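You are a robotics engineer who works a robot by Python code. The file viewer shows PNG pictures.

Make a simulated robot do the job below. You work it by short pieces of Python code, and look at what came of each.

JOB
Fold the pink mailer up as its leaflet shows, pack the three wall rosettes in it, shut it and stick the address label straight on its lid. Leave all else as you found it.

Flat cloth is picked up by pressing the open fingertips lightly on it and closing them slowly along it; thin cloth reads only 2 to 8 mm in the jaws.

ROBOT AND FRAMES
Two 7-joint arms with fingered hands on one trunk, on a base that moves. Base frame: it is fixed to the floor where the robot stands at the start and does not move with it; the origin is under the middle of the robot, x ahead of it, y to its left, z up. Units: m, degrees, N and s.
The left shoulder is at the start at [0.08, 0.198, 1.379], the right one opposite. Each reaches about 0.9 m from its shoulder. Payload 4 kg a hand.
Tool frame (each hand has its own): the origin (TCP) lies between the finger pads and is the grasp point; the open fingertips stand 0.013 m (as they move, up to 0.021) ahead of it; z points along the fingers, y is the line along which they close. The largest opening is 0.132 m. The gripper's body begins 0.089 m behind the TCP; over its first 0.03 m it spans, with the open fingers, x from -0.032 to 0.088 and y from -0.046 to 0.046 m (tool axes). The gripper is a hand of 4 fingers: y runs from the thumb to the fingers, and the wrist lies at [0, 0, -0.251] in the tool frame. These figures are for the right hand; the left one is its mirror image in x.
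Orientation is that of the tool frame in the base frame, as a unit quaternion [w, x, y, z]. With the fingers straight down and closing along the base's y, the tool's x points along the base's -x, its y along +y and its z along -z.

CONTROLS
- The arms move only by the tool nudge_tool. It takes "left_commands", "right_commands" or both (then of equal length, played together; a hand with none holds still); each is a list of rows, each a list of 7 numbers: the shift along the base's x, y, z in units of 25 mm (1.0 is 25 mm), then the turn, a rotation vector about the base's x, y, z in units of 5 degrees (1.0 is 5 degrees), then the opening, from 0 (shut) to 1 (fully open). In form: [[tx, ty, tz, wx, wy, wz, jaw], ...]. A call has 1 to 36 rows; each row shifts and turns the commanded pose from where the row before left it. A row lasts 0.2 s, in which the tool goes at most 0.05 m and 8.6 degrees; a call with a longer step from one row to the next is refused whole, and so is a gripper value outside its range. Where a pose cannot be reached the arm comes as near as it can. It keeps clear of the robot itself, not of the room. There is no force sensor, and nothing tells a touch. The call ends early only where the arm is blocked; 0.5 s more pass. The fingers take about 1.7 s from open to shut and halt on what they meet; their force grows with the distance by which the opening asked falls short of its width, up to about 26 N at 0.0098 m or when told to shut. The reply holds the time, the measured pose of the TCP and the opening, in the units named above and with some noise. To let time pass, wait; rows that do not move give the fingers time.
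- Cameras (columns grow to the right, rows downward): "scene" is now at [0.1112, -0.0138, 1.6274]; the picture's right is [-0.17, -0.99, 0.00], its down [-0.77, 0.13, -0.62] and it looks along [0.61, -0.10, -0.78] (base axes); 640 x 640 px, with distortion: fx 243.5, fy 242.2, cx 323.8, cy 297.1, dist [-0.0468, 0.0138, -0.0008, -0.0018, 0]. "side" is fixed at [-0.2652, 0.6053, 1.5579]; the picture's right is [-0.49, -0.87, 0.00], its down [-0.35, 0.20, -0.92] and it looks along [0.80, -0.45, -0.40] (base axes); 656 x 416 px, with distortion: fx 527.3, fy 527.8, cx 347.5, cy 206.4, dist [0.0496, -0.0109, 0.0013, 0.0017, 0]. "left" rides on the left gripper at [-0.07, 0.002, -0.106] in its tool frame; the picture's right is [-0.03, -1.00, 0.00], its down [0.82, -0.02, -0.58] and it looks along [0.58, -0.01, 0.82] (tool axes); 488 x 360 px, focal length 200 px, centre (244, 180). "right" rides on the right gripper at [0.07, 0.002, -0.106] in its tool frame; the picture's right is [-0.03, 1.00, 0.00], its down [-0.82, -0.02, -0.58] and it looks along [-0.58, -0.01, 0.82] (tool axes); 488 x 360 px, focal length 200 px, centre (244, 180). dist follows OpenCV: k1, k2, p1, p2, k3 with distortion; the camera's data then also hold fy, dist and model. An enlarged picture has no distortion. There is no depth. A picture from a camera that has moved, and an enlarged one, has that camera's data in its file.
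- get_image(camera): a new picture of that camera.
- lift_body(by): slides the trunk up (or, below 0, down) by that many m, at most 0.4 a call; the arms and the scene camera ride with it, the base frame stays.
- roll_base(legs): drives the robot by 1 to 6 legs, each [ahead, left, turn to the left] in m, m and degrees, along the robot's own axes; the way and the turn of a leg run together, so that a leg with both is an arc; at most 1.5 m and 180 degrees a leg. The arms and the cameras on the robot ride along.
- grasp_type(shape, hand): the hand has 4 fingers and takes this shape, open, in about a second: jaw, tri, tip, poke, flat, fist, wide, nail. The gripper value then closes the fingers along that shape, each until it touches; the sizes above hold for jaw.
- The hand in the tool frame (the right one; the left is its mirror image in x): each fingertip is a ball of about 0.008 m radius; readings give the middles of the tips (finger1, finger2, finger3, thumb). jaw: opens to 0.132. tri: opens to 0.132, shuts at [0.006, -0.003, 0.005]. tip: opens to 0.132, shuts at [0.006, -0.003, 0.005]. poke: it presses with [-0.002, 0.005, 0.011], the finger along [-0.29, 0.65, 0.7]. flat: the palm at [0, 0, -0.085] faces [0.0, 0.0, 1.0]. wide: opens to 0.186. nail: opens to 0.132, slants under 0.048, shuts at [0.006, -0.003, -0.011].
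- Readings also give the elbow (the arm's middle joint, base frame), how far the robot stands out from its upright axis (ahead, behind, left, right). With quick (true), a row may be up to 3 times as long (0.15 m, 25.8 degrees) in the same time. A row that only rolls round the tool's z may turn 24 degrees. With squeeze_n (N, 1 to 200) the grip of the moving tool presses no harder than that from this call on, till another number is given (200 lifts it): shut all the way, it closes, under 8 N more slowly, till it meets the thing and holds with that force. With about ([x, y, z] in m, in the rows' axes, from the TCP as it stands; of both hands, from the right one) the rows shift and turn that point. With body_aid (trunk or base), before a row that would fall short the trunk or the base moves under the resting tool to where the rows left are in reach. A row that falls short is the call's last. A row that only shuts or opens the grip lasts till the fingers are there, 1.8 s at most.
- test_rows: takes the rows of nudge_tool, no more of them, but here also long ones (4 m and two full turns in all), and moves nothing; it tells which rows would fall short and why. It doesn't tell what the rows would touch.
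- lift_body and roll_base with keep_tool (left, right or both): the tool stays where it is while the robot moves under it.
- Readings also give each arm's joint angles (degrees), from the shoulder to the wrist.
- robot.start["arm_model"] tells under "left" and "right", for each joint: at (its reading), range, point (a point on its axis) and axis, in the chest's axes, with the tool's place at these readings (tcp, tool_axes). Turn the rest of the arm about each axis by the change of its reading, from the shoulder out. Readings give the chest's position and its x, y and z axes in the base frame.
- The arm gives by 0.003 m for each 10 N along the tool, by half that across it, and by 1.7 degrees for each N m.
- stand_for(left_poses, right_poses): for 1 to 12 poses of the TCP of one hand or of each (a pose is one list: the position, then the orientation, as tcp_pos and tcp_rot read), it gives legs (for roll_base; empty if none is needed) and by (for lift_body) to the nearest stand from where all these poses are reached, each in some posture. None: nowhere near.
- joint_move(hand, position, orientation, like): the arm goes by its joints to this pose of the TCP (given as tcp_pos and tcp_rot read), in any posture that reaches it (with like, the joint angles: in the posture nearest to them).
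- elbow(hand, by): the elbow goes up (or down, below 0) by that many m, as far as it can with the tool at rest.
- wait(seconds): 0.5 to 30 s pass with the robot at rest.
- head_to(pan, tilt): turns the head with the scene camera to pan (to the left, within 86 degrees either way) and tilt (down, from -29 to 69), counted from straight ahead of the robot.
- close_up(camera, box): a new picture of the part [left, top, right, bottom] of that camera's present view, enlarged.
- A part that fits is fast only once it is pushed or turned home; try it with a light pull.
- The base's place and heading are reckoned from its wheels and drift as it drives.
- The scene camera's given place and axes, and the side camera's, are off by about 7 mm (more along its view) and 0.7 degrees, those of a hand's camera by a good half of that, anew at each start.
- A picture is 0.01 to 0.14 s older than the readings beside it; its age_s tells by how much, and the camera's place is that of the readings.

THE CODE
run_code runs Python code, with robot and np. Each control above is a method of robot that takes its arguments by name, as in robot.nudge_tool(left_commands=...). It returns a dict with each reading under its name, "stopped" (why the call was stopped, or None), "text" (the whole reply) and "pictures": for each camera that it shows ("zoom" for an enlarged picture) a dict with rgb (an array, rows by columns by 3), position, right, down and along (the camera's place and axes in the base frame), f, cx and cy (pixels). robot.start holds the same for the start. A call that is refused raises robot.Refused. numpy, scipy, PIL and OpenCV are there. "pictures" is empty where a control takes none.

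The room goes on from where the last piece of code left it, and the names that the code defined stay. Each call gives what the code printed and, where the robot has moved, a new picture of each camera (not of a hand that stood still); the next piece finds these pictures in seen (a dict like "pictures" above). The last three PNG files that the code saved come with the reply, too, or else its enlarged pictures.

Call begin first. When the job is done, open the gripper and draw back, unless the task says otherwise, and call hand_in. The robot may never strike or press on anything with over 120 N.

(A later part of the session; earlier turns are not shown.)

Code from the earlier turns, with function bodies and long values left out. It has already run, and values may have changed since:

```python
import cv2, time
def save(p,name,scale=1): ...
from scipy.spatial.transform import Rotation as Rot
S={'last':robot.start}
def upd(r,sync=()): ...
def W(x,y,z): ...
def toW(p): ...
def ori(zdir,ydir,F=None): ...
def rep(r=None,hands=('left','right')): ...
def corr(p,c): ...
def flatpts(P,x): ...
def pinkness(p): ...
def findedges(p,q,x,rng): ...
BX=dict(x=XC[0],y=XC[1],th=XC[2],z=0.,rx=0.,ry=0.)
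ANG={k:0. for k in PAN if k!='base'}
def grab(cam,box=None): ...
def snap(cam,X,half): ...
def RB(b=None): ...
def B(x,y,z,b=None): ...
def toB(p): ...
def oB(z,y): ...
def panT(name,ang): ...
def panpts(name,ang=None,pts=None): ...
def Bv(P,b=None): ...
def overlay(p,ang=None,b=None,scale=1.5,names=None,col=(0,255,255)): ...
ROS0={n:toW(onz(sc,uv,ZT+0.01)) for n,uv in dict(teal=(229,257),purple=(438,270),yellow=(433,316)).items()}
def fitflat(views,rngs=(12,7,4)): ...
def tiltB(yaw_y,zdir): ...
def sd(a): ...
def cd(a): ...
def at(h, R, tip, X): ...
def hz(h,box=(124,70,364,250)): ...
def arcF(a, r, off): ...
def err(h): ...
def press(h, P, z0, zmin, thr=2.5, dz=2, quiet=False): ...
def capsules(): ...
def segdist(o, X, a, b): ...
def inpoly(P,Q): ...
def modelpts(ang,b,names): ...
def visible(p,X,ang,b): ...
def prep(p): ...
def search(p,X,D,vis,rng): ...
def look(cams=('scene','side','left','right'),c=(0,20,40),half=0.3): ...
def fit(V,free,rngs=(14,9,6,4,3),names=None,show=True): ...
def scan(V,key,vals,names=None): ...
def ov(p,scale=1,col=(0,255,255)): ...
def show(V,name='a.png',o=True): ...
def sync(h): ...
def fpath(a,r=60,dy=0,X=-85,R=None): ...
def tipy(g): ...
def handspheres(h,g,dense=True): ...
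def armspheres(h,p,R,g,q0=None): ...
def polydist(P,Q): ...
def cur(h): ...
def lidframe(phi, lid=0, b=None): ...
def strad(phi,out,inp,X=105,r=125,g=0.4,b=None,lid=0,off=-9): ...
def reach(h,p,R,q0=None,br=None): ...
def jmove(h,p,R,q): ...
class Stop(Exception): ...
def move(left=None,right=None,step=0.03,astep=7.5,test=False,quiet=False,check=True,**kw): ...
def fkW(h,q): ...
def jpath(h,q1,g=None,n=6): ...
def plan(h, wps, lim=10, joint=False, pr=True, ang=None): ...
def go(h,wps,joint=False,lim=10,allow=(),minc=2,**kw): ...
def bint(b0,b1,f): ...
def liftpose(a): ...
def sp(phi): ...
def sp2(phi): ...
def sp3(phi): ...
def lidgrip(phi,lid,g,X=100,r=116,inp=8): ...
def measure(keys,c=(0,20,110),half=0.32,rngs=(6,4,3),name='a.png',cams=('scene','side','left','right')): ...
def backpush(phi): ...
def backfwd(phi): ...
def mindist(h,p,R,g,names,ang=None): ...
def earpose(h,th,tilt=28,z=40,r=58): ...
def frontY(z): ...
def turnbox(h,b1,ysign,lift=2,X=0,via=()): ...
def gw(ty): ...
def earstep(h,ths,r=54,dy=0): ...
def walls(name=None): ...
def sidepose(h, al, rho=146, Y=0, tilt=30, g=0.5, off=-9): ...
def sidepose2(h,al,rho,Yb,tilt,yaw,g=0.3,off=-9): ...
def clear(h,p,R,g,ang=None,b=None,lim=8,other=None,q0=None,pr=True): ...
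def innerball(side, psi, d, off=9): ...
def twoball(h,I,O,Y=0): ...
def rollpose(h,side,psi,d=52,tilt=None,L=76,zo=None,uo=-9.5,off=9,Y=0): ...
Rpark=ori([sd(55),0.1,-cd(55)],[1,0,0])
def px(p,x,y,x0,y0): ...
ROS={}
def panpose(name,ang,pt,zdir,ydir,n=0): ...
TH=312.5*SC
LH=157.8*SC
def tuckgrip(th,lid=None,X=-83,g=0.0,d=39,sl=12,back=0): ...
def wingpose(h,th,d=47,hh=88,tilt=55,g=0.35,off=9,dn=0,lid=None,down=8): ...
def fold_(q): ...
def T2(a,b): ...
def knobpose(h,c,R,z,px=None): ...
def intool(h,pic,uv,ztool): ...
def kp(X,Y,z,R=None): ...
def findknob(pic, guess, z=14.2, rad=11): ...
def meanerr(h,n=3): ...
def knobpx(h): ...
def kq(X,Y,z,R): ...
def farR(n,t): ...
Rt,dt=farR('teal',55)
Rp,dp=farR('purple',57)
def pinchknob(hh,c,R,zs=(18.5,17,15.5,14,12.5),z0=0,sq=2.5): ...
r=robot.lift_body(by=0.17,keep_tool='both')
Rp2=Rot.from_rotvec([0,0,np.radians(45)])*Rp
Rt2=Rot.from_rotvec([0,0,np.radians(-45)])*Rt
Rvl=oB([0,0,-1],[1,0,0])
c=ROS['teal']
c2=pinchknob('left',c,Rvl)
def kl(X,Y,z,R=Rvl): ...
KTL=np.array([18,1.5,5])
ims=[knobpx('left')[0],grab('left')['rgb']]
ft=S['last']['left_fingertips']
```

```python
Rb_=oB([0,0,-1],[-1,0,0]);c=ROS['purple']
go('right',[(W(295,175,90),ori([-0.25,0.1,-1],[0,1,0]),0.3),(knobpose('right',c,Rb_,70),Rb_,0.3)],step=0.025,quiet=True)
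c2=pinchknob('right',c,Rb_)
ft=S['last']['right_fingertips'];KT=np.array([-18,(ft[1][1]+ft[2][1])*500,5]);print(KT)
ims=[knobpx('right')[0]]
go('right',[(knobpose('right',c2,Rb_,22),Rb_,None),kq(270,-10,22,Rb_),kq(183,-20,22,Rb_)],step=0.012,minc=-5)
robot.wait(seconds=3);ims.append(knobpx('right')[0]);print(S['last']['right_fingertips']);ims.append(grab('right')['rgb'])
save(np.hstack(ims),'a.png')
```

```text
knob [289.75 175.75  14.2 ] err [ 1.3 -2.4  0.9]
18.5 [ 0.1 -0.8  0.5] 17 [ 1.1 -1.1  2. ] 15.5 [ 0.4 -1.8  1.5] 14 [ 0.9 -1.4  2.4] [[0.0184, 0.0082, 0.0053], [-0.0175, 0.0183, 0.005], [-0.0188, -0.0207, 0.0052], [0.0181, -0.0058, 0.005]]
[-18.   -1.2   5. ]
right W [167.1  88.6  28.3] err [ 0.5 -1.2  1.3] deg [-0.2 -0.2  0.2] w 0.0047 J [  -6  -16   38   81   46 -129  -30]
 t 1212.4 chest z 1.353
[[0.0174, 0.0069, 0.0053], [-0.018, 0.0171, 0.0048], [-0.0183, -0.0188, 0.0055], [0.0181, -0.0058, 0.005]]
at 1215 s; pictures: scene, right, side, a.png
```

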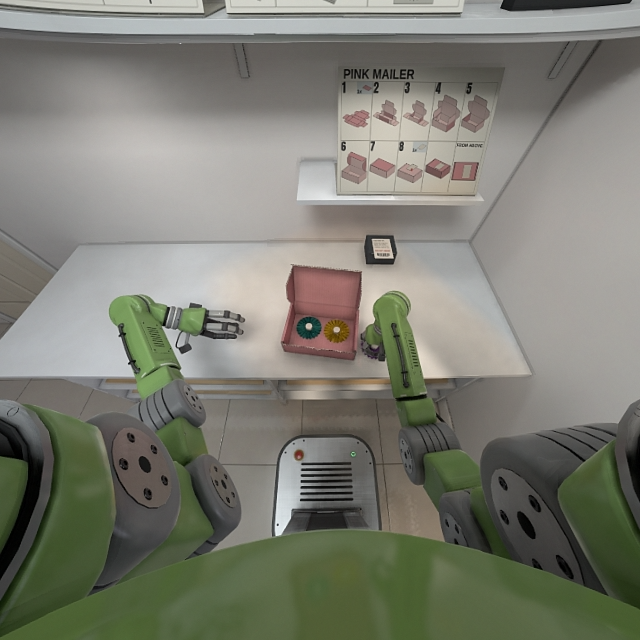

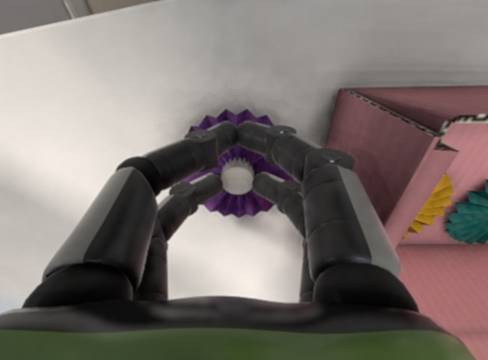

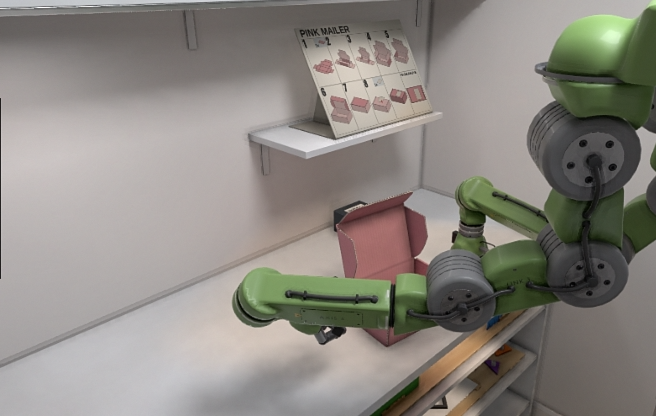

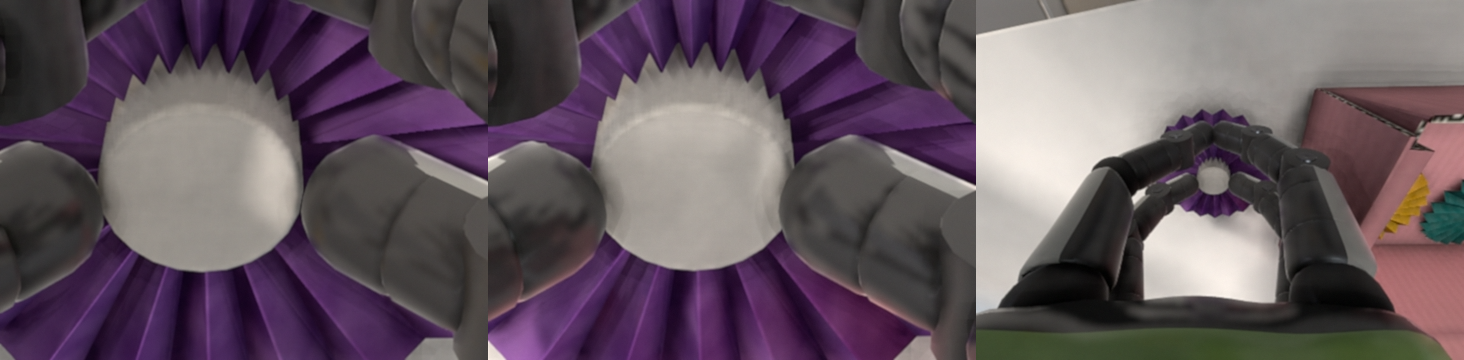

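```python
KT=np.array([-17,-1.0,5])
go('right',[kq(182,-20,102,Rb_),kq(45,-14,102,Rb_),kq(5,-14,70,Rb_),kq(0,-15,38,Rb_)],step=0.012)
ims=[knobpx('right')[0],grab('right')['rgb']];ft=S['last']['right_fingertips'];print(ft)
if ft[1][1]-ft[2][1]>0.03:
    move(right=[kq(0,-15,23.5,Rb_)],step=0.005)
    move(right=[(None,None,0.24)],squeeze_n=200,quiet=True);robot.wait(seconds=0.5)
    go('right',[kq(0,-12,60,Rb_),kq(0,-20,115,Rb_),kq(120,-35,125,Rb_),(W(250,130,135),ori([-0.3,0,-1],[-1,0,0]),0.3)],step=0.025,minc=-1)
    V=look(c=(0,0,40),half=0.17);fit(V,['x','y','th','back','front','lid'],rngs=(4,3))
    for g_,z in(((-49,24),16.2),((51,24),16.2),((0,-15),22.4)): k=findknob(V[0],toW(B(*g_,0)),z=z);print(k,toB(W(*k[0])))
    save(V[0]['rgb'],'b.png')
save(np.hstack(ims),'a.png')
```

```text
right W [-11.9 121.7  44.2] err [ 1.5 -0.3  1.2] deg [-0.2 -0.2  0.4] w 0.0047 J [ -29    0   40   62   45 -127   -8]
 t 1221.2 chest z 1.3474
[[0.0174, 0.0069, 0.0053], [-0.018, 0.0171, 0.0048], [-0.0183, -0.0188, 0.0055], [0.0181, -0.0058, 0.005]]
right W [-11.5 122.2  31.5] err [1.9 0.2 3. ] deg [-0.  -0.1  0.3] w 0.0047 J [ -29    0   38   62   43 -124  -10]
 t 1222.0 chest z 1.3474
right W [252.9 127.5 136.7] err [ 2.9 -2.5  1.7] deg [-0.1 -0.4  0.4] w 0.0395 J [  17  -13   62   62   81 -152  -38]
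 t 1227.9 chest z 1.3523
fit {'x': -8.0, 'y': 153.9, 'th': -8.3, 'back': 83.7, 'front': 86.1, 'lid': -9.5} score 0.4
(array([-53.75, 183.95,  16.2 ]), np.float64(111.2)) [-49.7  23.1  16.2]
(array([ 44.5 , 168.45,  16.2 ]), np.float64(110.6)) [49.8 22.  16.2]
(array([ -9.1 , 138.25,  22.4 ]), np.float64(105.9)) [  1.1 -15.6  22.4]
at 1228 s; pictures: scene, right, side, b.png, a.png
```

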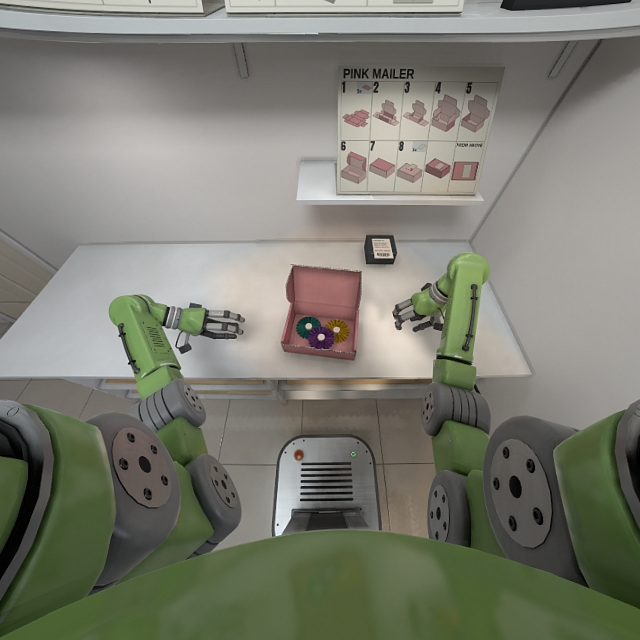

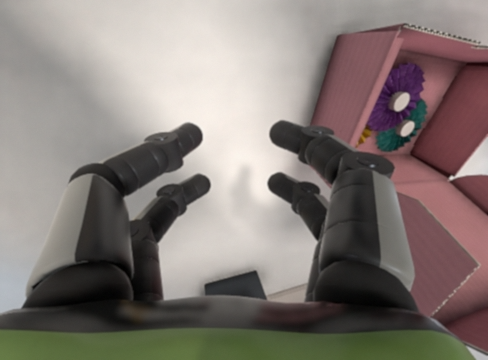

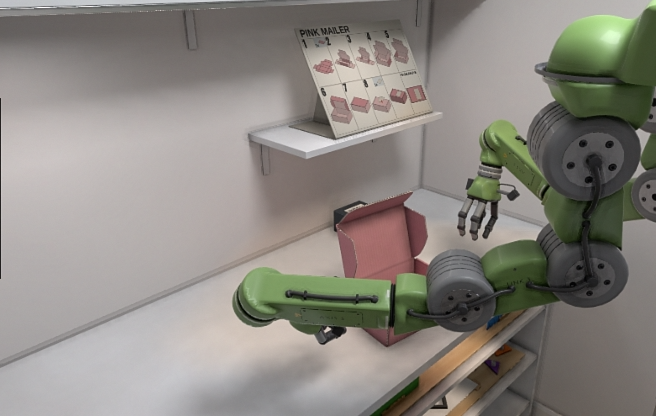

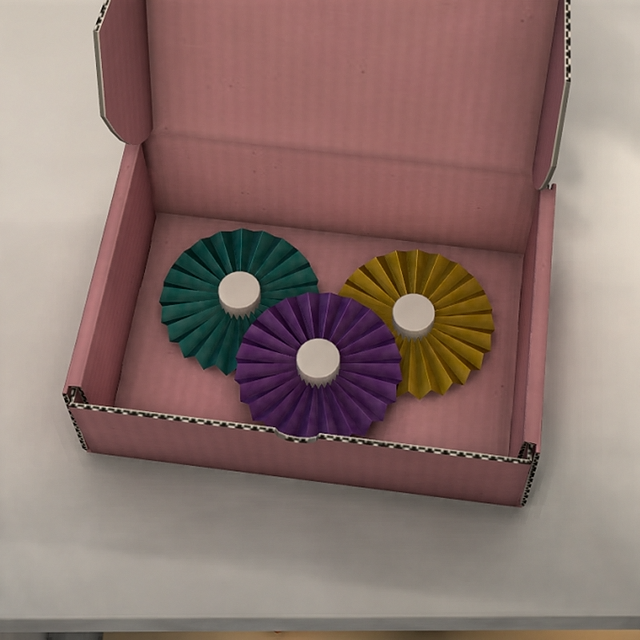

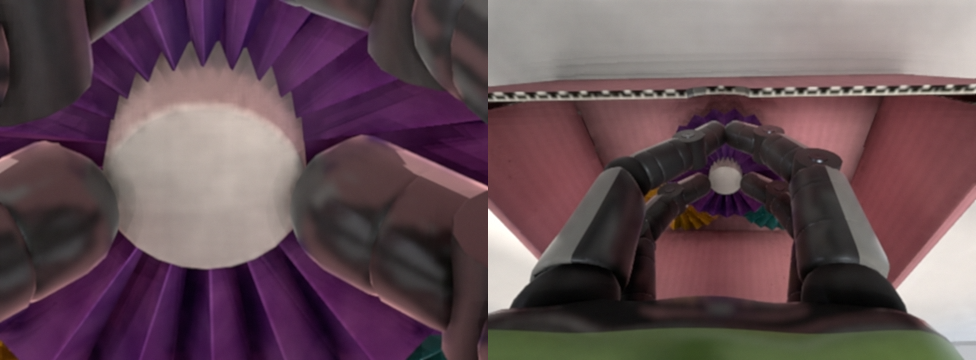

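```python
for n in ROS0: ROS0[n]=np.array([2000,2000,10.])
Rsh=oB([sd(15),0,-cd(15)],[0,-1,0])
def shold(z,X=-120): return at('left',Rsh,(18,0,5),B(X,-3,z))
SH=(shold(88.5),Rsh,0.83)
def lidpush(al,hh=112,X=86,sl=18,g=0.1,off=10.5,back=None,lean=4):
    a={'lid':al} if back is None else {'lid':al,'back':back}
    p,R=panpose('lid',a,(X,LH+hh),[-cd(sl),-sd(sl),sd(lean)],[-sd(sl),cd(sl),0],-off)
    if R.apply([1,0,0])@panpose('lid',a,(0,0),[0,0,1],[0,1,0])[1].apply([0,0,1])<0: R=R*Rot.from_rotvec([0,0,np.pi])
    return at('right',R,(18,0,5),p),R,g
def tuckpush(al,th,d=40,X=-10,t=10,g=0.5,off=9.5,back=90):
    p,_=panpose('tuck',{'lid':al,'tuck':th,'back':back},(X,TH+d),[0,0,1],[0,1,0],-off)
    R=oB([0,sd(t),-cd(t)],[-1,0,0]);return at('right',R,(-18,0,5),p),R,g
cz=S['last']['chest position'][2]
for czz in(1.35,1.42):
    S['dz']=czz-cz;print('chest',czz);print('hold',reach('left',*SH[:2]))
    q=None
    for al in(-18,0,25,50,72):
        p,R,g=lidpush(al,back=88);ok,q=reach('right',p,R,q);print(' A',al,ok,q)
    q=None
    for al,th,t in[(42,60,10),(50,76,12),(57,80,15),(57,106,15),(68,103,15)]:
        p,R,g=tuckpush(al,th,t=t);ok,q=reach('right',p,R,q);print(' B',al,th,toB(p),ok,q)
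S['dz']=0
for al in(-10,25,50,72):
    a={'lid':al,'back':88};clear('left',*SH,ang=a,lim=5);clear('right',*lidpush(al,back=88),ang=a,lim=5,other=SH)
for al,th,t in[(42,60,10),(57,80,15),(57,106,15),(68,103,15)]:
    clear('right',*tuckpush(al,th,t=t),ang={'lid':al,'tuck':th,'back':90},lim=8,other=SH)
```

```text
chest 1.35
hold (True, array([   2.,   12.,   16.,   84.,   77., -149., -122.]))
 A -18 False [  14.   62.  -12.   19.  112. -122.  -51.]
 A 0 True [  15.   32.    3.   58.  118. -128.  -42.]
 A 25 True [  16.   13.    8.   82.  115. -122.  -60.]
 A 50 True [  18.   -0.    6.   95.  112. -113.  -91.]
 A 72 True [  20.   -7.    1.   98.  113. -105. -125.]
 B 42 60 [-10.  -84.1 192.2] True [ -39.  -23.   77.   65.   51. -146.   12.]
 B 50 76 [-10.  -95.6 159.7] True [ -41.  -25.   69.   72.   43. -139.    9.]
 B 57 80 [ -10.  -102.8  137.1] True [ -44.  -26.   63.   77.   36. -132.    6.]
 B 57 106 [-10.  -89.3 124.4] True [ -42.  -24.   60.   76.   34. -129.    3.]
 B 68 103 [-10.  -97.4  96.4] True [ -43.  -24.   56.   77.   31. -123.    1.]
chest 1.42
hold (True, array([   2.,   13.,    8.,   78.,   61., -128., -141.]))
 A -18 False [  14.   62.  -15.   13.  106. -116.  -63.]
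 A 0 True [  15.   34.    9.   32.  110. -119.  -64.]
 A 25 True [  16.    7.   22.   59.  110. -115.  -79.]
 A 50 True [  18.   -6.   20.   72.  109. -107. -109.]
 A 72 True [  20.  -10.   14.   74.  113. -102. -141.]
 B 42 60 [-10.  -84.1 192.2] True [ -39.  -19.   59.   73.   42. -134.    4.]
 B 50 76 [-10.  -95.6 159.7] True [ -41.  -21.   53.   77.   35. -126.    1.]
 B 57 80 [ -10.  -102.8  137.1] True [ -44.  -22.   49.   79.   28. -119.   -0.]
 B 57 106 [-10.  -89.3 124.4] True [ -42.  -19.   46.   77.   27. -115.   -3.]
 B 68 103 [-10.  -97.4  96.4] True [ -43.  -19.   43.   76.   24. -110.   -4.]
left reach [   2   12   15   84   77 -149 -123] {'eBL:Mtip': 5, 'sideL:Ptip': 1, 'sideL:Mtip': 1, 'stripL:Ptip': 1, 'stripL:Mtip': 1, 'inL:Ptip': 4, 'inL:Mtip': 4, 'wingL:Mtip': 3, 'wingL:Md': 4}
right reach [  15   36   23   17  113 -124  -50] {'lid:Ptip': 2, 'lid:Pd': 2, 'lid:Pm': 2, 'lid:Mtip': 2, 'lid:Md': 2, 'lid:Mm': 3, 'tuck:Pm': 2, 'wingR:Pm': 4, 'wingR:Md': 2, 'wingR:Mm': 3}
left reach [   2   12   15   84   77 -149 -123] {'eBL:Mtip': 5, 'sideL:Ptip': 1, 'sideL:Mtip': 1, 'stripL:Ptip': 1, 'stripL:Mtip': 1, 'inL:Ptip': 4, 'inL:Mtip': 4, 'wingL:Mtip': 3, 'wingL:Md': 4}
right reach [  16   -3   42   56  113 -119  -69] {'lid:Ptip': 1, 'lid:Pd': 2, 'lid:Pm': 2, 'lid:Mtip': 1, 'lid:Md': 2, 'lid:Mm': 3, 'tuck:Pm': 2, 'wingR:Pm': 4, 'wingR:Md': 2, 'wingR:Mm': 3}
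left reach [   2   12   15   84   77 -149 -123] {'lid:Mtip': 5, 'eBL:Mtip': 5, 'sideL:Ptip': 1, 'sideL:Mtip': 1, 'stripL:Ptip': 1, 'stripL:Mtip': 1, 'inL:Ptip': 4, 'inL:Mtip': 4, 'wingL:Mtip': 4}
right reach [  18  -14   33   77  111 -111  -97] {'lid:Ptip': 2, 'lid:Pd': 2, 'lid:Pm': 2, 'lid:Mtip': 1, 'lid:Md': 2, 'lid:Mm': 3, 'tuck:Pm': 2, 'wingR:Pm': 4, 'wingR:Md': 2, 'wingR:Mm': 3}
left reach [   2   12   15   84   77 -149 -123] {'lid:Mtip': 4, 'eBL:Mtip': 5, 'sideL:Ptip': 1, 'sideL:Mtip': 1, 'stripL:Ptip': 1, 'stripL:Mtip': 1, 'inL:Ptip': 4, 'inL:Mtip': 4, 'wingL:Ptip': 5, 'wingL:Mtip': 4}
right reach [  20  -17   21   85  113 -104 -128] {'lid:Ptip': 1, 'lid:Pd': 2, 'lid:Pm': 2, 'lid:Mtip': 1, 'lid:Md': 2, 'lid:Mm': 3, 'tuck:Pm': 2, 'wingR:Pm': 4, 'wingR:Md': 2, 'wingR:Mm': 3}
right reach [ -39  -23   76   66   50 -145   12] {'tuck:Ptip': 1, 'tuck:Pd': 6, 'tuck:Mtip': 1, 'tuck:Md': 6}
right reach [ -44  -25   60   80   37 -133    7] {'tuck:Ptip': 1, 'tuck:Pd': 5, 'tuck:Mtip': 1, 'tuck:Md': 5}
right reach [ -42  -21   56   79   35 -130    4] {'tuck:Ptip': 0, 'tuck:Pd': 3, 'tuck:Mtip': 0, 'tuck:Md': 3}
right reach [ -43  -21   50   81   32 -125    2] {'tuck:Ptip': 1, 'tuck:Pd': 3, 'tuck:Mtip': 1, 'tuck:Md': 3}
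at 1228 s; pictures: none, as the robot has not moved
```

```python
r=robot.lift_body(by=0.03,keep_tool='both');upd(r,['left','right'])
LP=lambda al,back,**k:lidpush(al,back=back,**dict(dict(hh=102,sl=33,X=84),**k))
q=None
for al,bk in[(-15,83.7),(-9.5,83.7),(5,91),(30,91),(55,91),(74,91)]:
    p,R,g=LP(al,bk);ok,q=reach('right',p,R,q);print(al,ok,q)
wl=[(B(-200,-5,135),oB([sd(30),0,-cd(30)],[1,-1,0]),0.5),(shold(125,-150),Rsh,0.83),(shold(100),Rsh,0.83)]
go('left',wl,step=0.025)
e0=err('left');print(e0)
V=look(c=(-80,0,70),half=0.16);fit(V,['x','y','th','sideL','wingL'],rngs=(4,3));show(V,'a.png')
```

```text
-15 False [  11.   71.  -17.   12.   93. -115.  -55.]
-9.5 True [  11.   77.  -21.    7.   91. -110.  -66.]
5 True [  12.   12.   30.   58.  101. -123.  -46.]
30 True [  13.   -9.   32.   83.   93. -109.  -71.]
55 True [  14.  -21.   23.   96.   91.  -89. -109.]
74 True [  15.  -24.   14.   96.  101.  -78. -144.]
plan left [   2    6   28   74   71 -142 -129] {'wingL:Mtip': 2, 'wingL:Md': 3, 'wingL:Mm': 6}
left W [-144.8  171.3  102.1] err [0.8 0.3 1.9] deg [-0.  -0.2 -0.2] w 0.1094 J [   2    4   32   72   71 -142 -130]
 t 1233.8 chest z 1.3684
[0.8 0.3 1.9]
fit {'x': -8.1, 'y': 153.9, 'th': -8.4, 'sideL': 90.4, 'wingL': 85.5} score 0.399
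at 1234 s; pictures: scene, left, side, a.png
```

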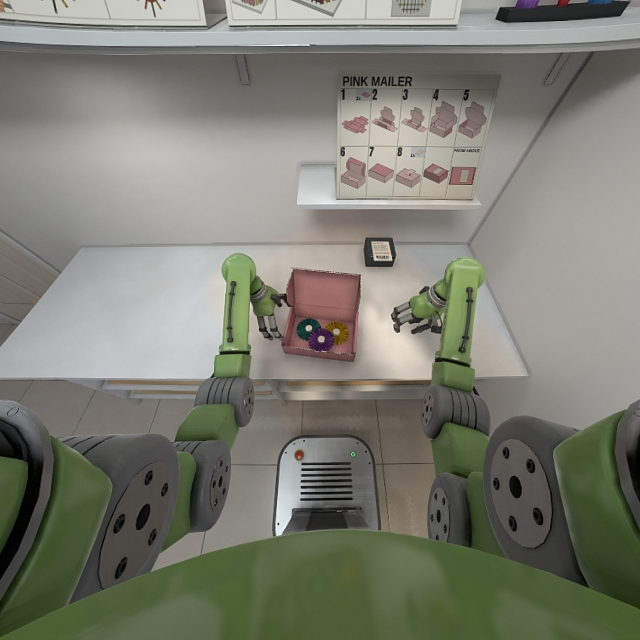

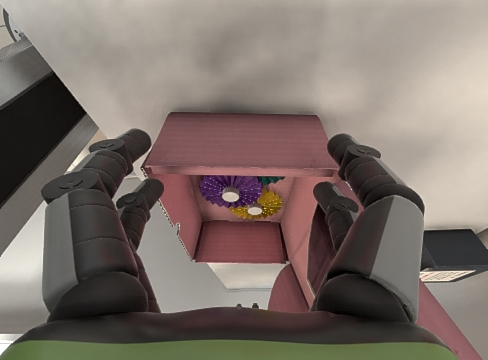

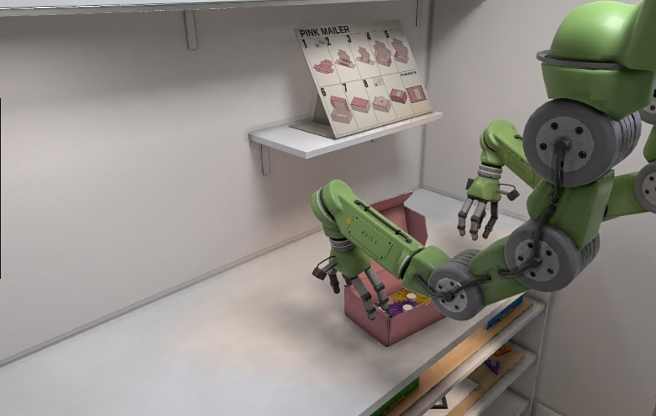

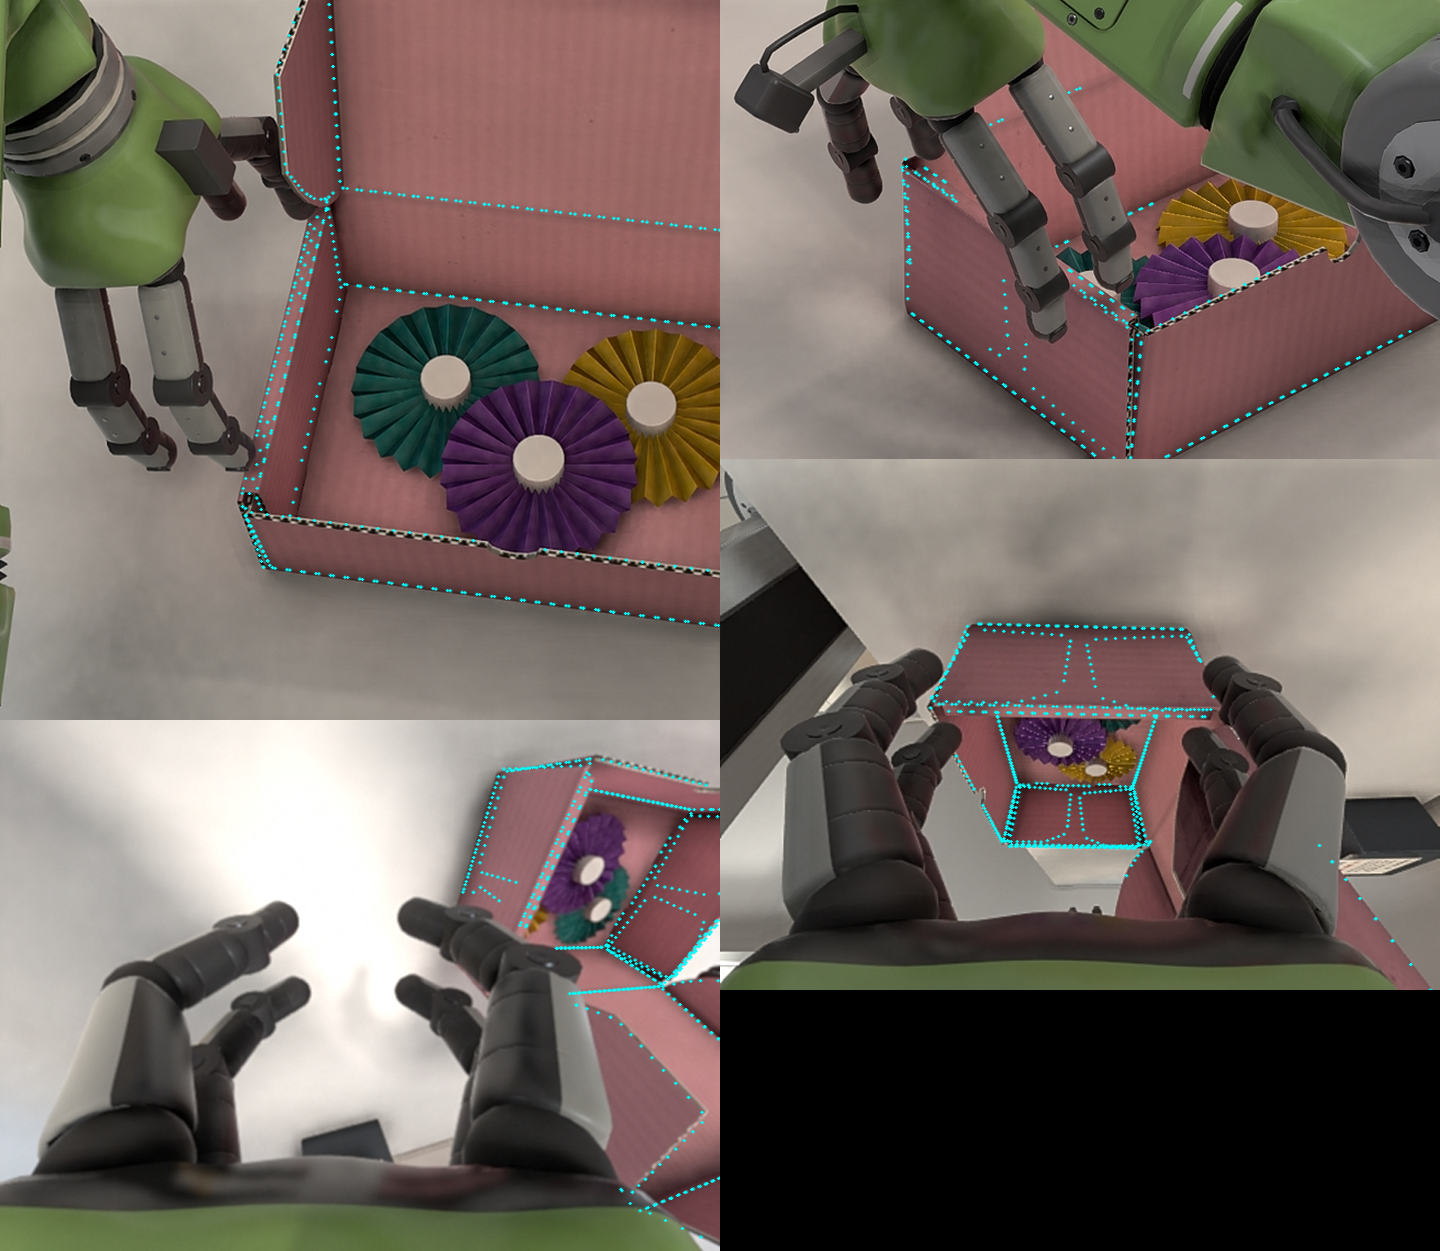

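```python
rep()
print(BX,ANG)
import inspect
for c in ['scene','side','left','right']:
    seen[c]=robot.get_image(camera=c)['pictures'][c]
from PIL import Image
Image.fromarray(seen['scene']['rgb']).save('a.png');Image.fromarray(seen['side']['rgb']).save('b.png')
```

```text
left W [-144.8  171.3  102.1] err [0.8 0.3 1.9] deg [-0.  -0.2 -0.2] w 0.1094 J [   2    4   32   72   71 -142 -130]
right W [252.7 126.9 136.4] err [-0.7 -1.   1.2] deg [0. 0. 0.] w 0.0395 J [  17  -14   62   60   76 -146  -43]
 t 1233.8 chest z 1.3684
{'x': np.float64(-8.058124523675978), 'y': np.float64(153.93338003966198), 'th': np.float64(-8.382030322060231), 'z': 0, 'rx': 0, 'ry': 0} {'front': np.float64(86.06934966850504), 'back': np.float64(83.65604702830925), 'lid': np.float64(-9.494544568569825), 'tuck': np.float64(58.6357570567837), 'eFR': 90, 'eBR': 90, 'sideR': np.float64(89.18793558287041), 'stripR': 90, 'inR': 90, 'wingR': np.float64(87.0325834586019), 'eFL': 90, 'eBL': 90, 'sideL': np.float64(90.3679706721365), 'stripL': 90, 'inL': 90, 'wingL': np.float64(85.459159421003)}
at 1234 s; pictures: a.png, b.png
```

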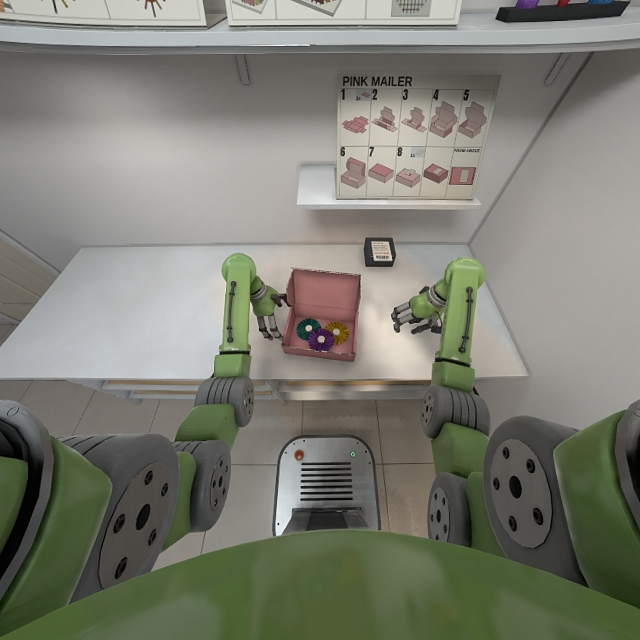

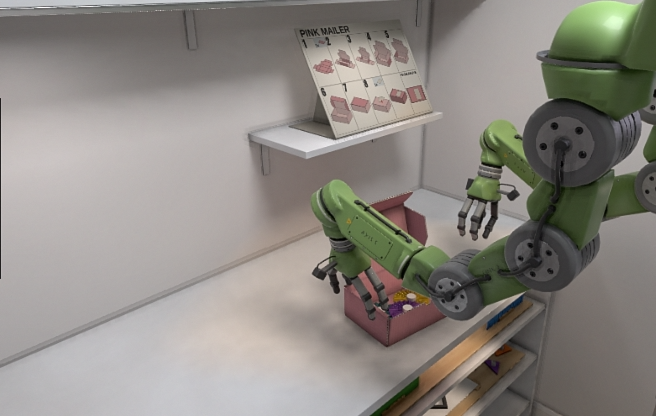

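```python
for dz in (0,-0.03,-0.05,-0.07):
    S['dz']=dz;print('dz',dz)
    for al,bk in[(-20,83.7),(-12,83.7),(0,88),(20,91),(45,91),(72,91)]:
        p,R,g=LP(al,bk);print(al,end=' ');clear('right',p,R,g,ang=dict(ANG,lid=max(al,-9.5),back=bk))
    clear('left',shold(88),Rsh,0.83)
S['dz']=0
```

```text
dz 0
-20 right NO-REACH [  11   72  -18   12   94 -118  -50] {}
-12 right NO-REACH [  11   65  -12   19   96 -118  -52] {'lid:Ptip': 6, 'lid:Pd': 7, 'lid:Pm': 8, 'lid:Mtip': 5, 'lid:Md': 6, 'lid:Mm': 8, 'wingR:Md': 6, 'wingR:Mm': 8}
0 right reach [  11   17   41   32   99 -122  -48] {'lid:Ptip': 2, 'lid:Pd': 2, 'lid:Pm': 2, 'lid:Pp': 7, 'lid:Mtip': 2, 'lid:Md': 2, 'lid:Mm': 4, 'tuck:Pm': 3, 'tuck:Pp': 7, 'wingR:Md': 2, 'wingR:Mm': 4}
20 right reach [  12   -9   49   61   94 -112  -64] {'lid:Ptip': 2, 'lid:Pd': 2, 'lid:Pm': 2, 'lid:Pp': 7, 'lid:Mtip': 2, 'lid:Md': 2, 'lid:Mm': 4, 'tuck:Pm': 3, 'tuck:Pp': 7, 'wingR:Md': 2, 'wingR:Mm': 4}
45 right reach [ 14 -23  37  86  90 -95 -94] {'lid:Ptip': 2, 'lid:Pd': 2, 'lid:Pm': 2, 'lid:Pp': 7, 'lid:Mtip': 1, 'lid:Md': 2, 'lid:Mm': 4, 'tuck:Pm': 3, 'tuck:Pp': 7, 'wingR:Md': 2, 'wingR:Mm': 4}
72 right reach [  15  -26   19   94   99  -78 -141] {'lid:Ptip': 2, 'lid:Pd': 2, 'lid:Pm': 2, 'lid:Pp': 7, 'lid:Mtip': 1, 'lid:Md': 2, 'lid:Mm': 4, 'tuck:Pm': 3, 'tuck:Pp': 7, 'wingR:Md': 2, 'wingR:Mm': 4}
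left reach [   2    5   29   72   68 -138 -133] {'eFL:Ptip': 6, 'eBL:Mtip': 3, 'sideL:Ptip': 1, 'sideL:Pd': 7, 'sideL:Mtip': 1, 'sideL:Md': 7, 'stripL:Ptip': 1, 'stripL:Pd': 7, 'stripL:Mtip': 1, 'stripL:Md': 7, 'inL:Ptip': 4, 'inL:Mtip': 4, 'wingL:Mtip': 6, 'wingL:Md': 5, 'wingL:Mm': 6}
dz -0.03
-20 right NO-REACH [  11   60   -7   26  103 -130  -33] {}
-12 right reach [  11   50   15   13  100 -124  -43] {'lid:Ptip': 6, 'lid:Pd': 7, 'lid:Pm': 8, 'lid:Mtip': 5, 'lid:Md': 6, 'lid:Mm': 8, 'wingR:Md': 6, 'wingR:Mm': 8}
0 right reach [  11   15   47   33  101 -125  -42] {'lid:Ptip': 2, 'lid:Pd': 2, 'lid:Pm': 2, 'lid:Pp': 7, 'lid:Mtip': 2, 'lid:Md': 2, 'lid:Mm': 4, 'tuck:Pm': 3, 'tuck:Pp': 7, 'wingR:Md': 2, 'wingR:Mm': 4}
20 right reach [  12  -10   54   62   96 -115  -59] {'lid:Ptip': 2, 'lid:Pd': 2, 'lid:Pm': 2, 'lid:Pp': 7, 'lid:Mtip': 2, 'lid:Md': 2, 'lid:Mm': 4, 'tuck:Pm': 3, 'tuck:Pp': 7, 'wingR:Md': 2, 'wingR:Mm': 4}
45 right reach [ 14 -25  42  88  91 -98 -89] {'lid:Ptip': 2, 'lid:Pd': 2, 'lid:Pm': 2, 'lid:Pp': 7, 'lid:Mtip': 1, 'lid:Md': 2, 'lid:Mm': 4, 'tuck:Pm': 3, 'tuck:Pp': 7, 'wingR:Md': 2, 'wingR:Mm': 4}
72 right reach [  15  -28   22   98   98  -80 -135] {'lid:Ptip': 2, 'lid:Pd': 2, 'lid:Pm': 2, 'lid:Pp': 7, 'lid:Mtip': 1, 'lid:Md': 2, 'lid:Mm': 4, 'tuck:Pm': 3, 'tuck:Pp': 7, 'wingR:Md': 2, 'wingR:Mm': 4}
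left reach [   2    3   35   71   74 -146 -126] {'eFL:Ptip': 6, 'eBL:Mtip': 3, 'sideL:Ptip': 1, 'sideL:Pd': 7, 'sideL:Mtip': 1, 'sideL:Md': 7, 'stripL:Ptip': 1, 'stripL:Pd': 7, 'stripL:Mtip': 1, 'stripL:Md': 7, 'inL:Ptip': 4, 'inL:Mtip': 4, 'wingL:Mtip': 6, 'wingL:Md': 5, 'wingL:Mm': 6}
dz -0.05
-20 right NO-REACH [  11   62   -8   25  104 -130  -32] {}
-12 right reach [  11   46   22   13  102 -127  -38] {'lid:Ptip': 6, 'lid:Pd': 7, 'lid:Pm': 8, 'lid:Mtip': 5, 'lid:Md': 6, 'lid:Mm': 8, 'wingR:Md': 6, 'wingR:Mm': 8}
0 right reach [  11   15   50   32  103 -127  -39] {'lid:Ptip': 2, 'lid:Pd': 2, 'lid:Pm': 2, 'lid:Pp': 7, 'lid:Mtip': 2, 'lid:Md': 2, 'lid:Mm': 4, 'tuck:Pm': 3, 'tuck:Pp': 7, 'wingR:Md': 2, 'wingR:Mm': 4}
20 right reach [  12  -11   57   62   97 -117  -56] {'lid:Ptip': 2, 'lid:Pd': 2, 'lid:Pm': 2, 'lid:Pp': 7, 'lid:Mtip': 2, 'lid:Md': 2, 'lid:Mm': 4, 'tuck:Pm': 3, 'tuck:Pp': 7, 'wingR:Md': 2, 'wingR:Mm': 4}
45 right reach [  14  -26   45   89   92 -100  -86] {'lid:Ptip': 2, 'lid:Pd': 2, 'lid:Pm': 2, 'lid:Pp': 7, 'lid:Mtip': 1, 'lid:Md': 2, 'lid:Mm': 4, 'tuck:Pm': 3, 'tuck:Pp': 7, 'wingR:Md': 2, 'wingR:Mm': 4}
72 right reach [  15  -30   24  101   97  -81 -131] {'lid:Ptip': 2, 'lid:Pd': 2, 'lid:Pm': 2, 'lid:Pp': 7, 'lid:Mtip': 1, 'lid:Md': 2, 'lid:Mm': 4, 'tuck:Pm': 3, 'tuck:Pp': 7, 'wingR:Md': 2, 'wingR:Mm': 4}
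left reach [   2    2   40   70   79 -151 -121] {'eFL:Ptip': 6, 'eBL:Mtip': 3, 'sideL:Ptip': 1, 'sideL:Pd': 7, 'sideL:Mtip': 1, 'sideL:Md': 7, 'stripL:Ptip': 1, 'stripL:Pd': 7, 'stripL:Mtip': 1, 'stripL:Md': 7, 'inL:Ptip': 4, 'inL:Mtip': 4, 'wingL:Mtip': 6, 'wingL:Md': 5, 'wingL:Mm': 6}
dz -0.07
-20 right NO-REACH [  11   70  -12   19  103 -128  -35] {}
-12 right reach [  11   44   28   12  104 -130  -34] {'lid:Ptip': 6, 'lid:Pd': 7, 'lid:Pm': 8, 'lid:Mtip': 5, 'lid:Md': 6, 'lid:Mm': 8, 'wingR:Md': 6, 'wingR:Mm': 8}
0 right reach [  11   14   54   31  105 -129  -36] {'lid:Ptip': 2, 'lid:Pd': 2, 'lid:Pm': 2, 'lid:Pp': 7, 'lid:Mtip': 2, 'lid:Md': 2, 'lid:Mm': 4, 'tuck:Pm': 3, 'tuck:Pp': 7, 'wingR:Md': 2, 'wingR:Mm': 4}
20 right reach [  12  -11   59   62   99 -119  -52] {'lid:Ptip': 2, 'lid:Pd': 2, 'lid:Pm': 2, 'lid:Pp': 7, 'lid:Mtip': 2, 'lid:Md': 2, 'lid:Mm': 4, 'tuck:Pm': 3, 'tuck:Pp': 7, 'wingR:Md': 2, 'wingR:Mm': 4}
45 right reach [  14  -27   48   89   92 -102  -82] {'lid:Ptip': 2, 'lid:Pd': 2, 'lid:Pm': 2, 'lid:Pp': 7, 'lid:Mtip': 1, 'lid:Md': 2, 'lid:Mm': 4, 'tuck:Pm': 3, 'tuck:Pp': 7, 'wingR:Md': 2, 'wingR:Mm': 4}
72 right reach [  15  -31   26  103   96  -82 -128] {'lid:Ptip': 2, 'lid:Pd': 2, 'lid:Pm': 2, 'lid:Pp': 7, 'lid:Mtip': 1, 'lid:Md': 2, 'lid:Mm': 4, 'tuck:Pm': 3, 'tuck:Pp': 7, 'wingR:Md': 2, 'wingR:Mm': 4}
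left reach [   2    1   45   68   84 -156 -116] {'eFL:Ptip': 6, 'eBL:Mtip': 3, 'sideL:Ptip': 1, 'sideL:Pd': 7, 'sideL:Mtip': 1, 'sideL:Md': 7, 'stripL:Ptip': 1, 'stripL:Pd': 7, 'stripL:Mtip': 1, 'stripL:Md': 7, 'inL:Ptip': 4, 'inL:Mtip': 4, 'wingL:Mtip': 6, 'wingL:Md': 5, 'wingL:Mm': 6}
at 1234 s; pictures: none, as the robot has not moved
```

```python
def LP2(al,bk,alR=None,bkR=None,off=10.5,**k):
    p,R,g=LP(al,bk,off=off,**k)
    if alR is None: return p,R,g
    tip=p+R.apply([0.018,0,0.005])
    _,R2,_=LP(alR,bkR,**k)
    return at('right',R2,(18,0,5),tip),R2,g
for dz in (0,-0.04):
    S['dz']=dz;print('dz',dz)
    for off in (28,20,14):
        for alR in (-2,4):
            p,R,g=LP2(-9.5,83.7,alR,88,off=off);print(off,alR,end=' ');clear('right',p,R,g)
S['dz']=0
p,R,g=LP2(-9.5,83.7,0,88,off=25);print(toB(p),RB().inv().apply(R.as_matrix().T))
```

```text
dz 0
28 -2 right reach [  11   40   20   21   94 -115  -58] {}
28 4 right reach [  11   33   26   27   94 -114  -60] {'lid:Pm': 4, 'lid:Pp': 5, 'tuck:Pm': 4, 'tuck:Pp': 5}
20 -2 right reach [  11   36   25   23   95 -117  -55] {'lid:Pd': 6, 'lid:Pm': 2, 'lid:Pp': 4, 'tuck:Pm': 2, 'tuck:Pp': 4, 'wingR:Pm': 8}
20 4 right reach [  11   29   29   29   95 -115  -58] {'lid:Ptip': 7, 'lid:Pd': 3, 'lid:Pm': -4, 'lid:Pp': -1, 'tuck:Pm': -4, 'tuck:Pp': -1, 'wingR:Pm': 4, 'wingR:Pp': 7}
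14 -2 right reach [  11   33   27   24   96 -118  -54] {'lid:Ptip': 2, 'lid:Pd': 0, 'lid:Pm': -4, 'lid:Pp': 1, 'lid:Mtip': 7, 'lid:Md': 7, 'tuck:Pm': -4, 'tuck:Pp': 1, 'wingR:Pm': 5, 'wingR:Md': 8}
14 4 right reach [  11   27   31   30   95 -116  -57] {'lid:Ptip': 1, 'lid:Pd': -3, 'lid:Pm': -8, 'lid:Pp': -2, 'tuck:Pm': -8, 'tuck:Pp': -4, 'wingR:Pm': 3, 'wingR:Pp': 6}
dz -0.04
28 -2 right reach [  11   35   30   23   98 -120  -49] {}
28 4 right reach [  11   29   34   29   97 -119  -52] {'lid:Pm': 4, 'lid:Pp': 5, 'tuck:Pm': 4, 'tuck:Pp': 5}
20 -2 right reach [  11   32   33   24   99 -122  -47] {'lid:Pd': 6, 'lid:Pm': 2, 'lid:Pp': 4, 'tuck:Pm': 2, 'tuck:Pp': 4, 'wingR:Pm': 8}
20 4 right reach [  11   26   37   30   98 -120  -50] {'lid:Ptip': 7, 'lid:Pd': 3, 'lid:Pm': -4, 'lid:Pp': -1, 'tuck:Pm': -4, 'tuck:Pp': -1, 'wingR:Pm': 4, 'wingR:Pp': 7}
14 -2 right reach [  11   29   36   25   99 -123  -46] {'lid:Ptip': 2, 'lid:Pd': 0, 'lid:Pm': -4, 'lid:Pp': 1, 'lid:Mtip': 7, 'lid:Md': 7, 'tuck:Pm': -4, 'tuck:Pp': 1, 'wingR:Pm': 5, 'wingR:Md': 8}
14 4 right reach [  11   24   39   31   98 -121  -49] {'lid:Ptip': 1, 'lid:Pd': -3, 'lid:Pm': -8, 'lid:Pp': -2, 'tuck:Pm': -8, 'tuck:Pp': -4, 'wingR:Pm': 3, 'wingR:Pp': 6}
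[ 87.1 154.5 170.3] [[ 0.0584 -0.9956  0.0727]
 [-0.5446  0.0293  0.8382]
 [-0.8366 -0.0885 -0.5406]]
at 1234 s; pictures: none, as the robot has not moved
```

```python
for dz in (0,-0.04):
  S['dz']=dz;print('dz',dz)
  for sl,hh in ((33,90),(25,95),(25,102),(18,102),(40,85)):
    for alR,bkR in ((-6,86),(-2,88)):
        out=[]
        for off in (26,12):
            p,R,g=LP2(-9.5,83.7,alR,bkR,off=off,sl=sl,hh=hh);ok,h,q=clear('right',p,R,g,pr=False);out.append((ok,int(q[3]),min(h.items(),key=lambda x:x[1]) if h else None))
        print(sl,hh,alR,out)
S['dz']=0
```

```text
dz 0
33 90 -6 [(True, 16, None), (True, 19, ('lid:Pp', -2))]
33 90 -2 [(True, 21, ('lid:Pp', 6)), (True, 25, ('lid:Pp', -8))]
25 95 -6 [(False, 19, None), (True, 16, ('lid:Pm', -1))]
25 95 -2 [(True, 17, ('lid:Pp', 7)), (True, 20, ('lid:Pp', -7))]
25 102 -6 [(False, 19, None), (True, 16, ('lid:Pm', -1))]
25 102 -2 [(True, 17, ('lid:Pm', 8)), (True, 20, ('lid:Pm', -6))]
18 102 -6 [(False, 13, None), (True, 14, ('lid:Pm', -1))]
18 102 -2 [(False, 19, None), (True, 16, ('lid:Pm', -5))]
40 85 -6 [(True, 18, None), (True, 21, ('lid:Pm', -2))]
40 85 -2 [(True, 25, ('lid:Pp', 6)), (True, 28, ('lid:Pp', -8))]
dz -0.04
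33 90 -6 [(True, 18, None), (True, 20, ('lid:Pp', -2))]
33 90 -2 [(True, 23, ('lid:Pp', 6)), (True, 26, ('lid:Pp', -8))]
25 95 -6 [(True, 15, None), (True, 17, ('lid:Pm', -1))]
25 95 -2 [(True, 20, ('lid:Pp', 7)), (True, 23, ('lid:Pp', -7))]
25 102 -6 [(True, 15, None), (True, 17, ('lid:Pm', -1))]
25 102 -2 [(True, 20, ('lid:Pm', 8)), (True, 22, ('lid:Pm', -6))]
18 102 -6 [(True, 13, None), (True, 15, ('lid:Pm', -1))]
18 102 -2 [(True, 16, None), (True, 19, ('lid:Pm', -5))]
40 85 -6 [(True, 19, None), (True, 21, ('lid:Pm', -2))]
40 85 -2 [(True, 26, ('lid:Pp', 6)), (True, 28, ('lid:Pp', -8))]
at 1234 s; pictures: none, as the robot has not moved
```

```python
K=dict(sl=35,hh=94)
p,R,g=LP2(-9.5,83.7,-6,86,off=26,**K)
ex=RB().apply([1,0,0]);ey=RB().apply([0,1,0])
w=[(p+ex*0.10-ey*0.07,R,g),(p+ex*0.06,R,g),(p,R,g)]
plan('right',w,lim=10,joint=False)
print(S['worst'])
go('right',w)
V=look(c=(0,40,100));show(V)
```

```text
plan right [  11   49   10   18   93 -116  -55] {}
{}
right W [ 97.6 293.5 162.2] err [-2.8  0.5  2.3] deg [ 0.   0.1 -0. ] w 0.0125 J [  10   47   12   18   93 -116  -54]
 t 1236.6 chest z 1.3683
at 1237 s; pictures: scene, right, side, a.png
```

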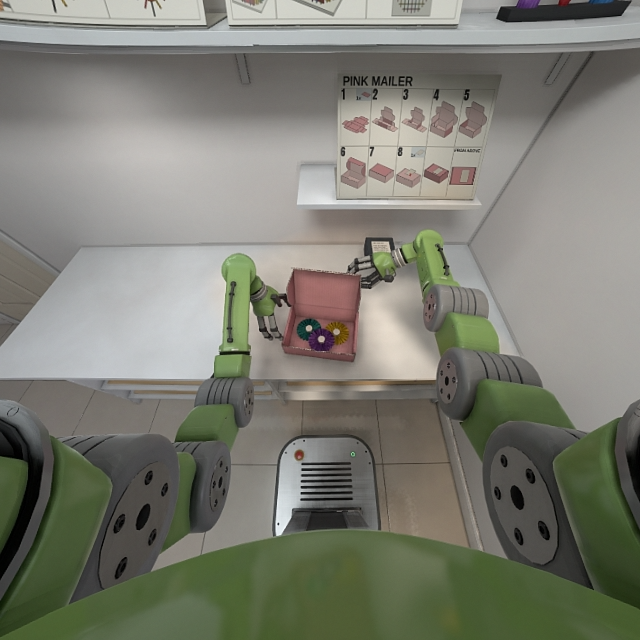

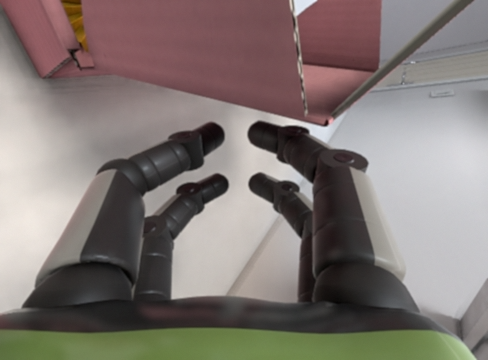

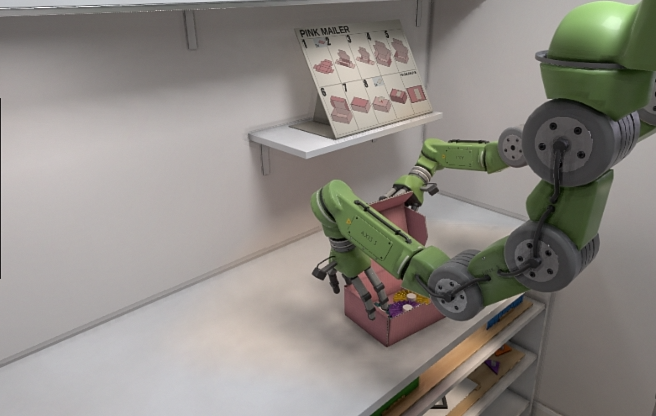

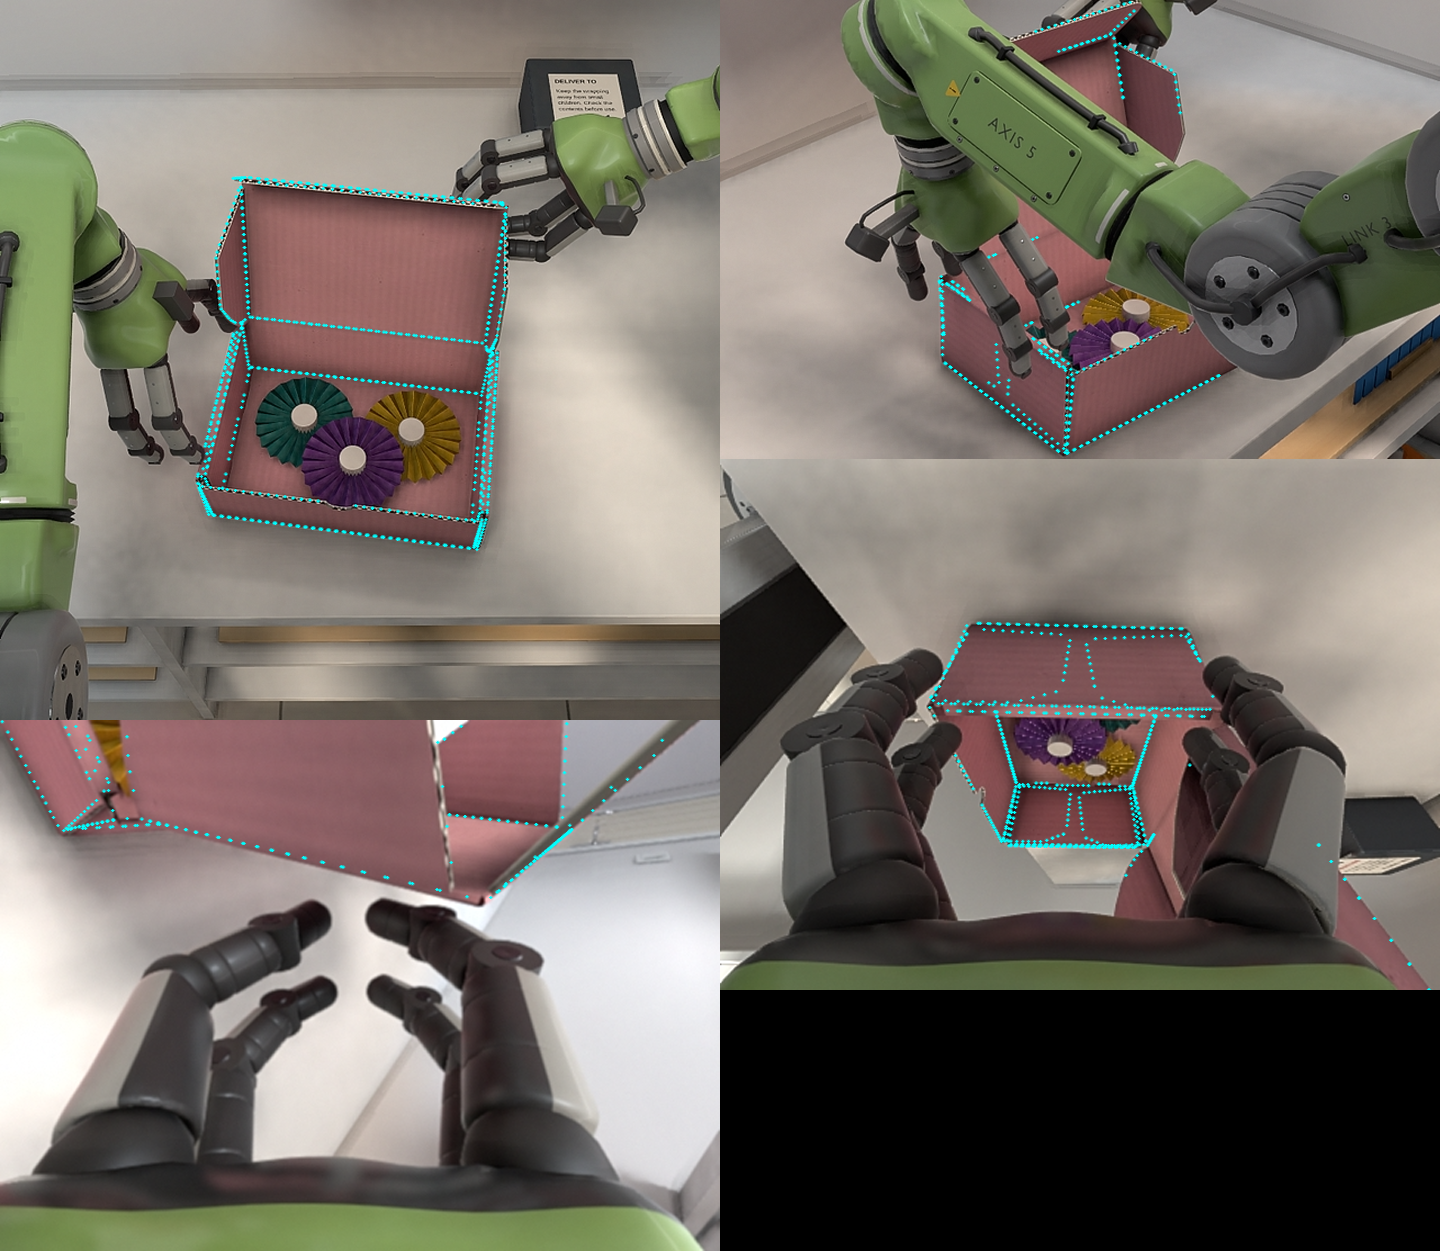

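```python
move(left=[(shold(92),None,None)],quiet=True,step=0.01);print(err('left'))
for z in (90,88,86,84):
    move(left=[(shold(z),None,None)],quiet=True,step=0.01);print(z,err('left'))
```

```text
[0.3 0.4 2. ]
90 [0.3 0.2 2.4]
88 [0.2 0.3 2.6]
86 [ 0.8 -1.   2.4]
84 [1.8 0.5 4.8]
at 1239 s; pictures: scene, left, side
```

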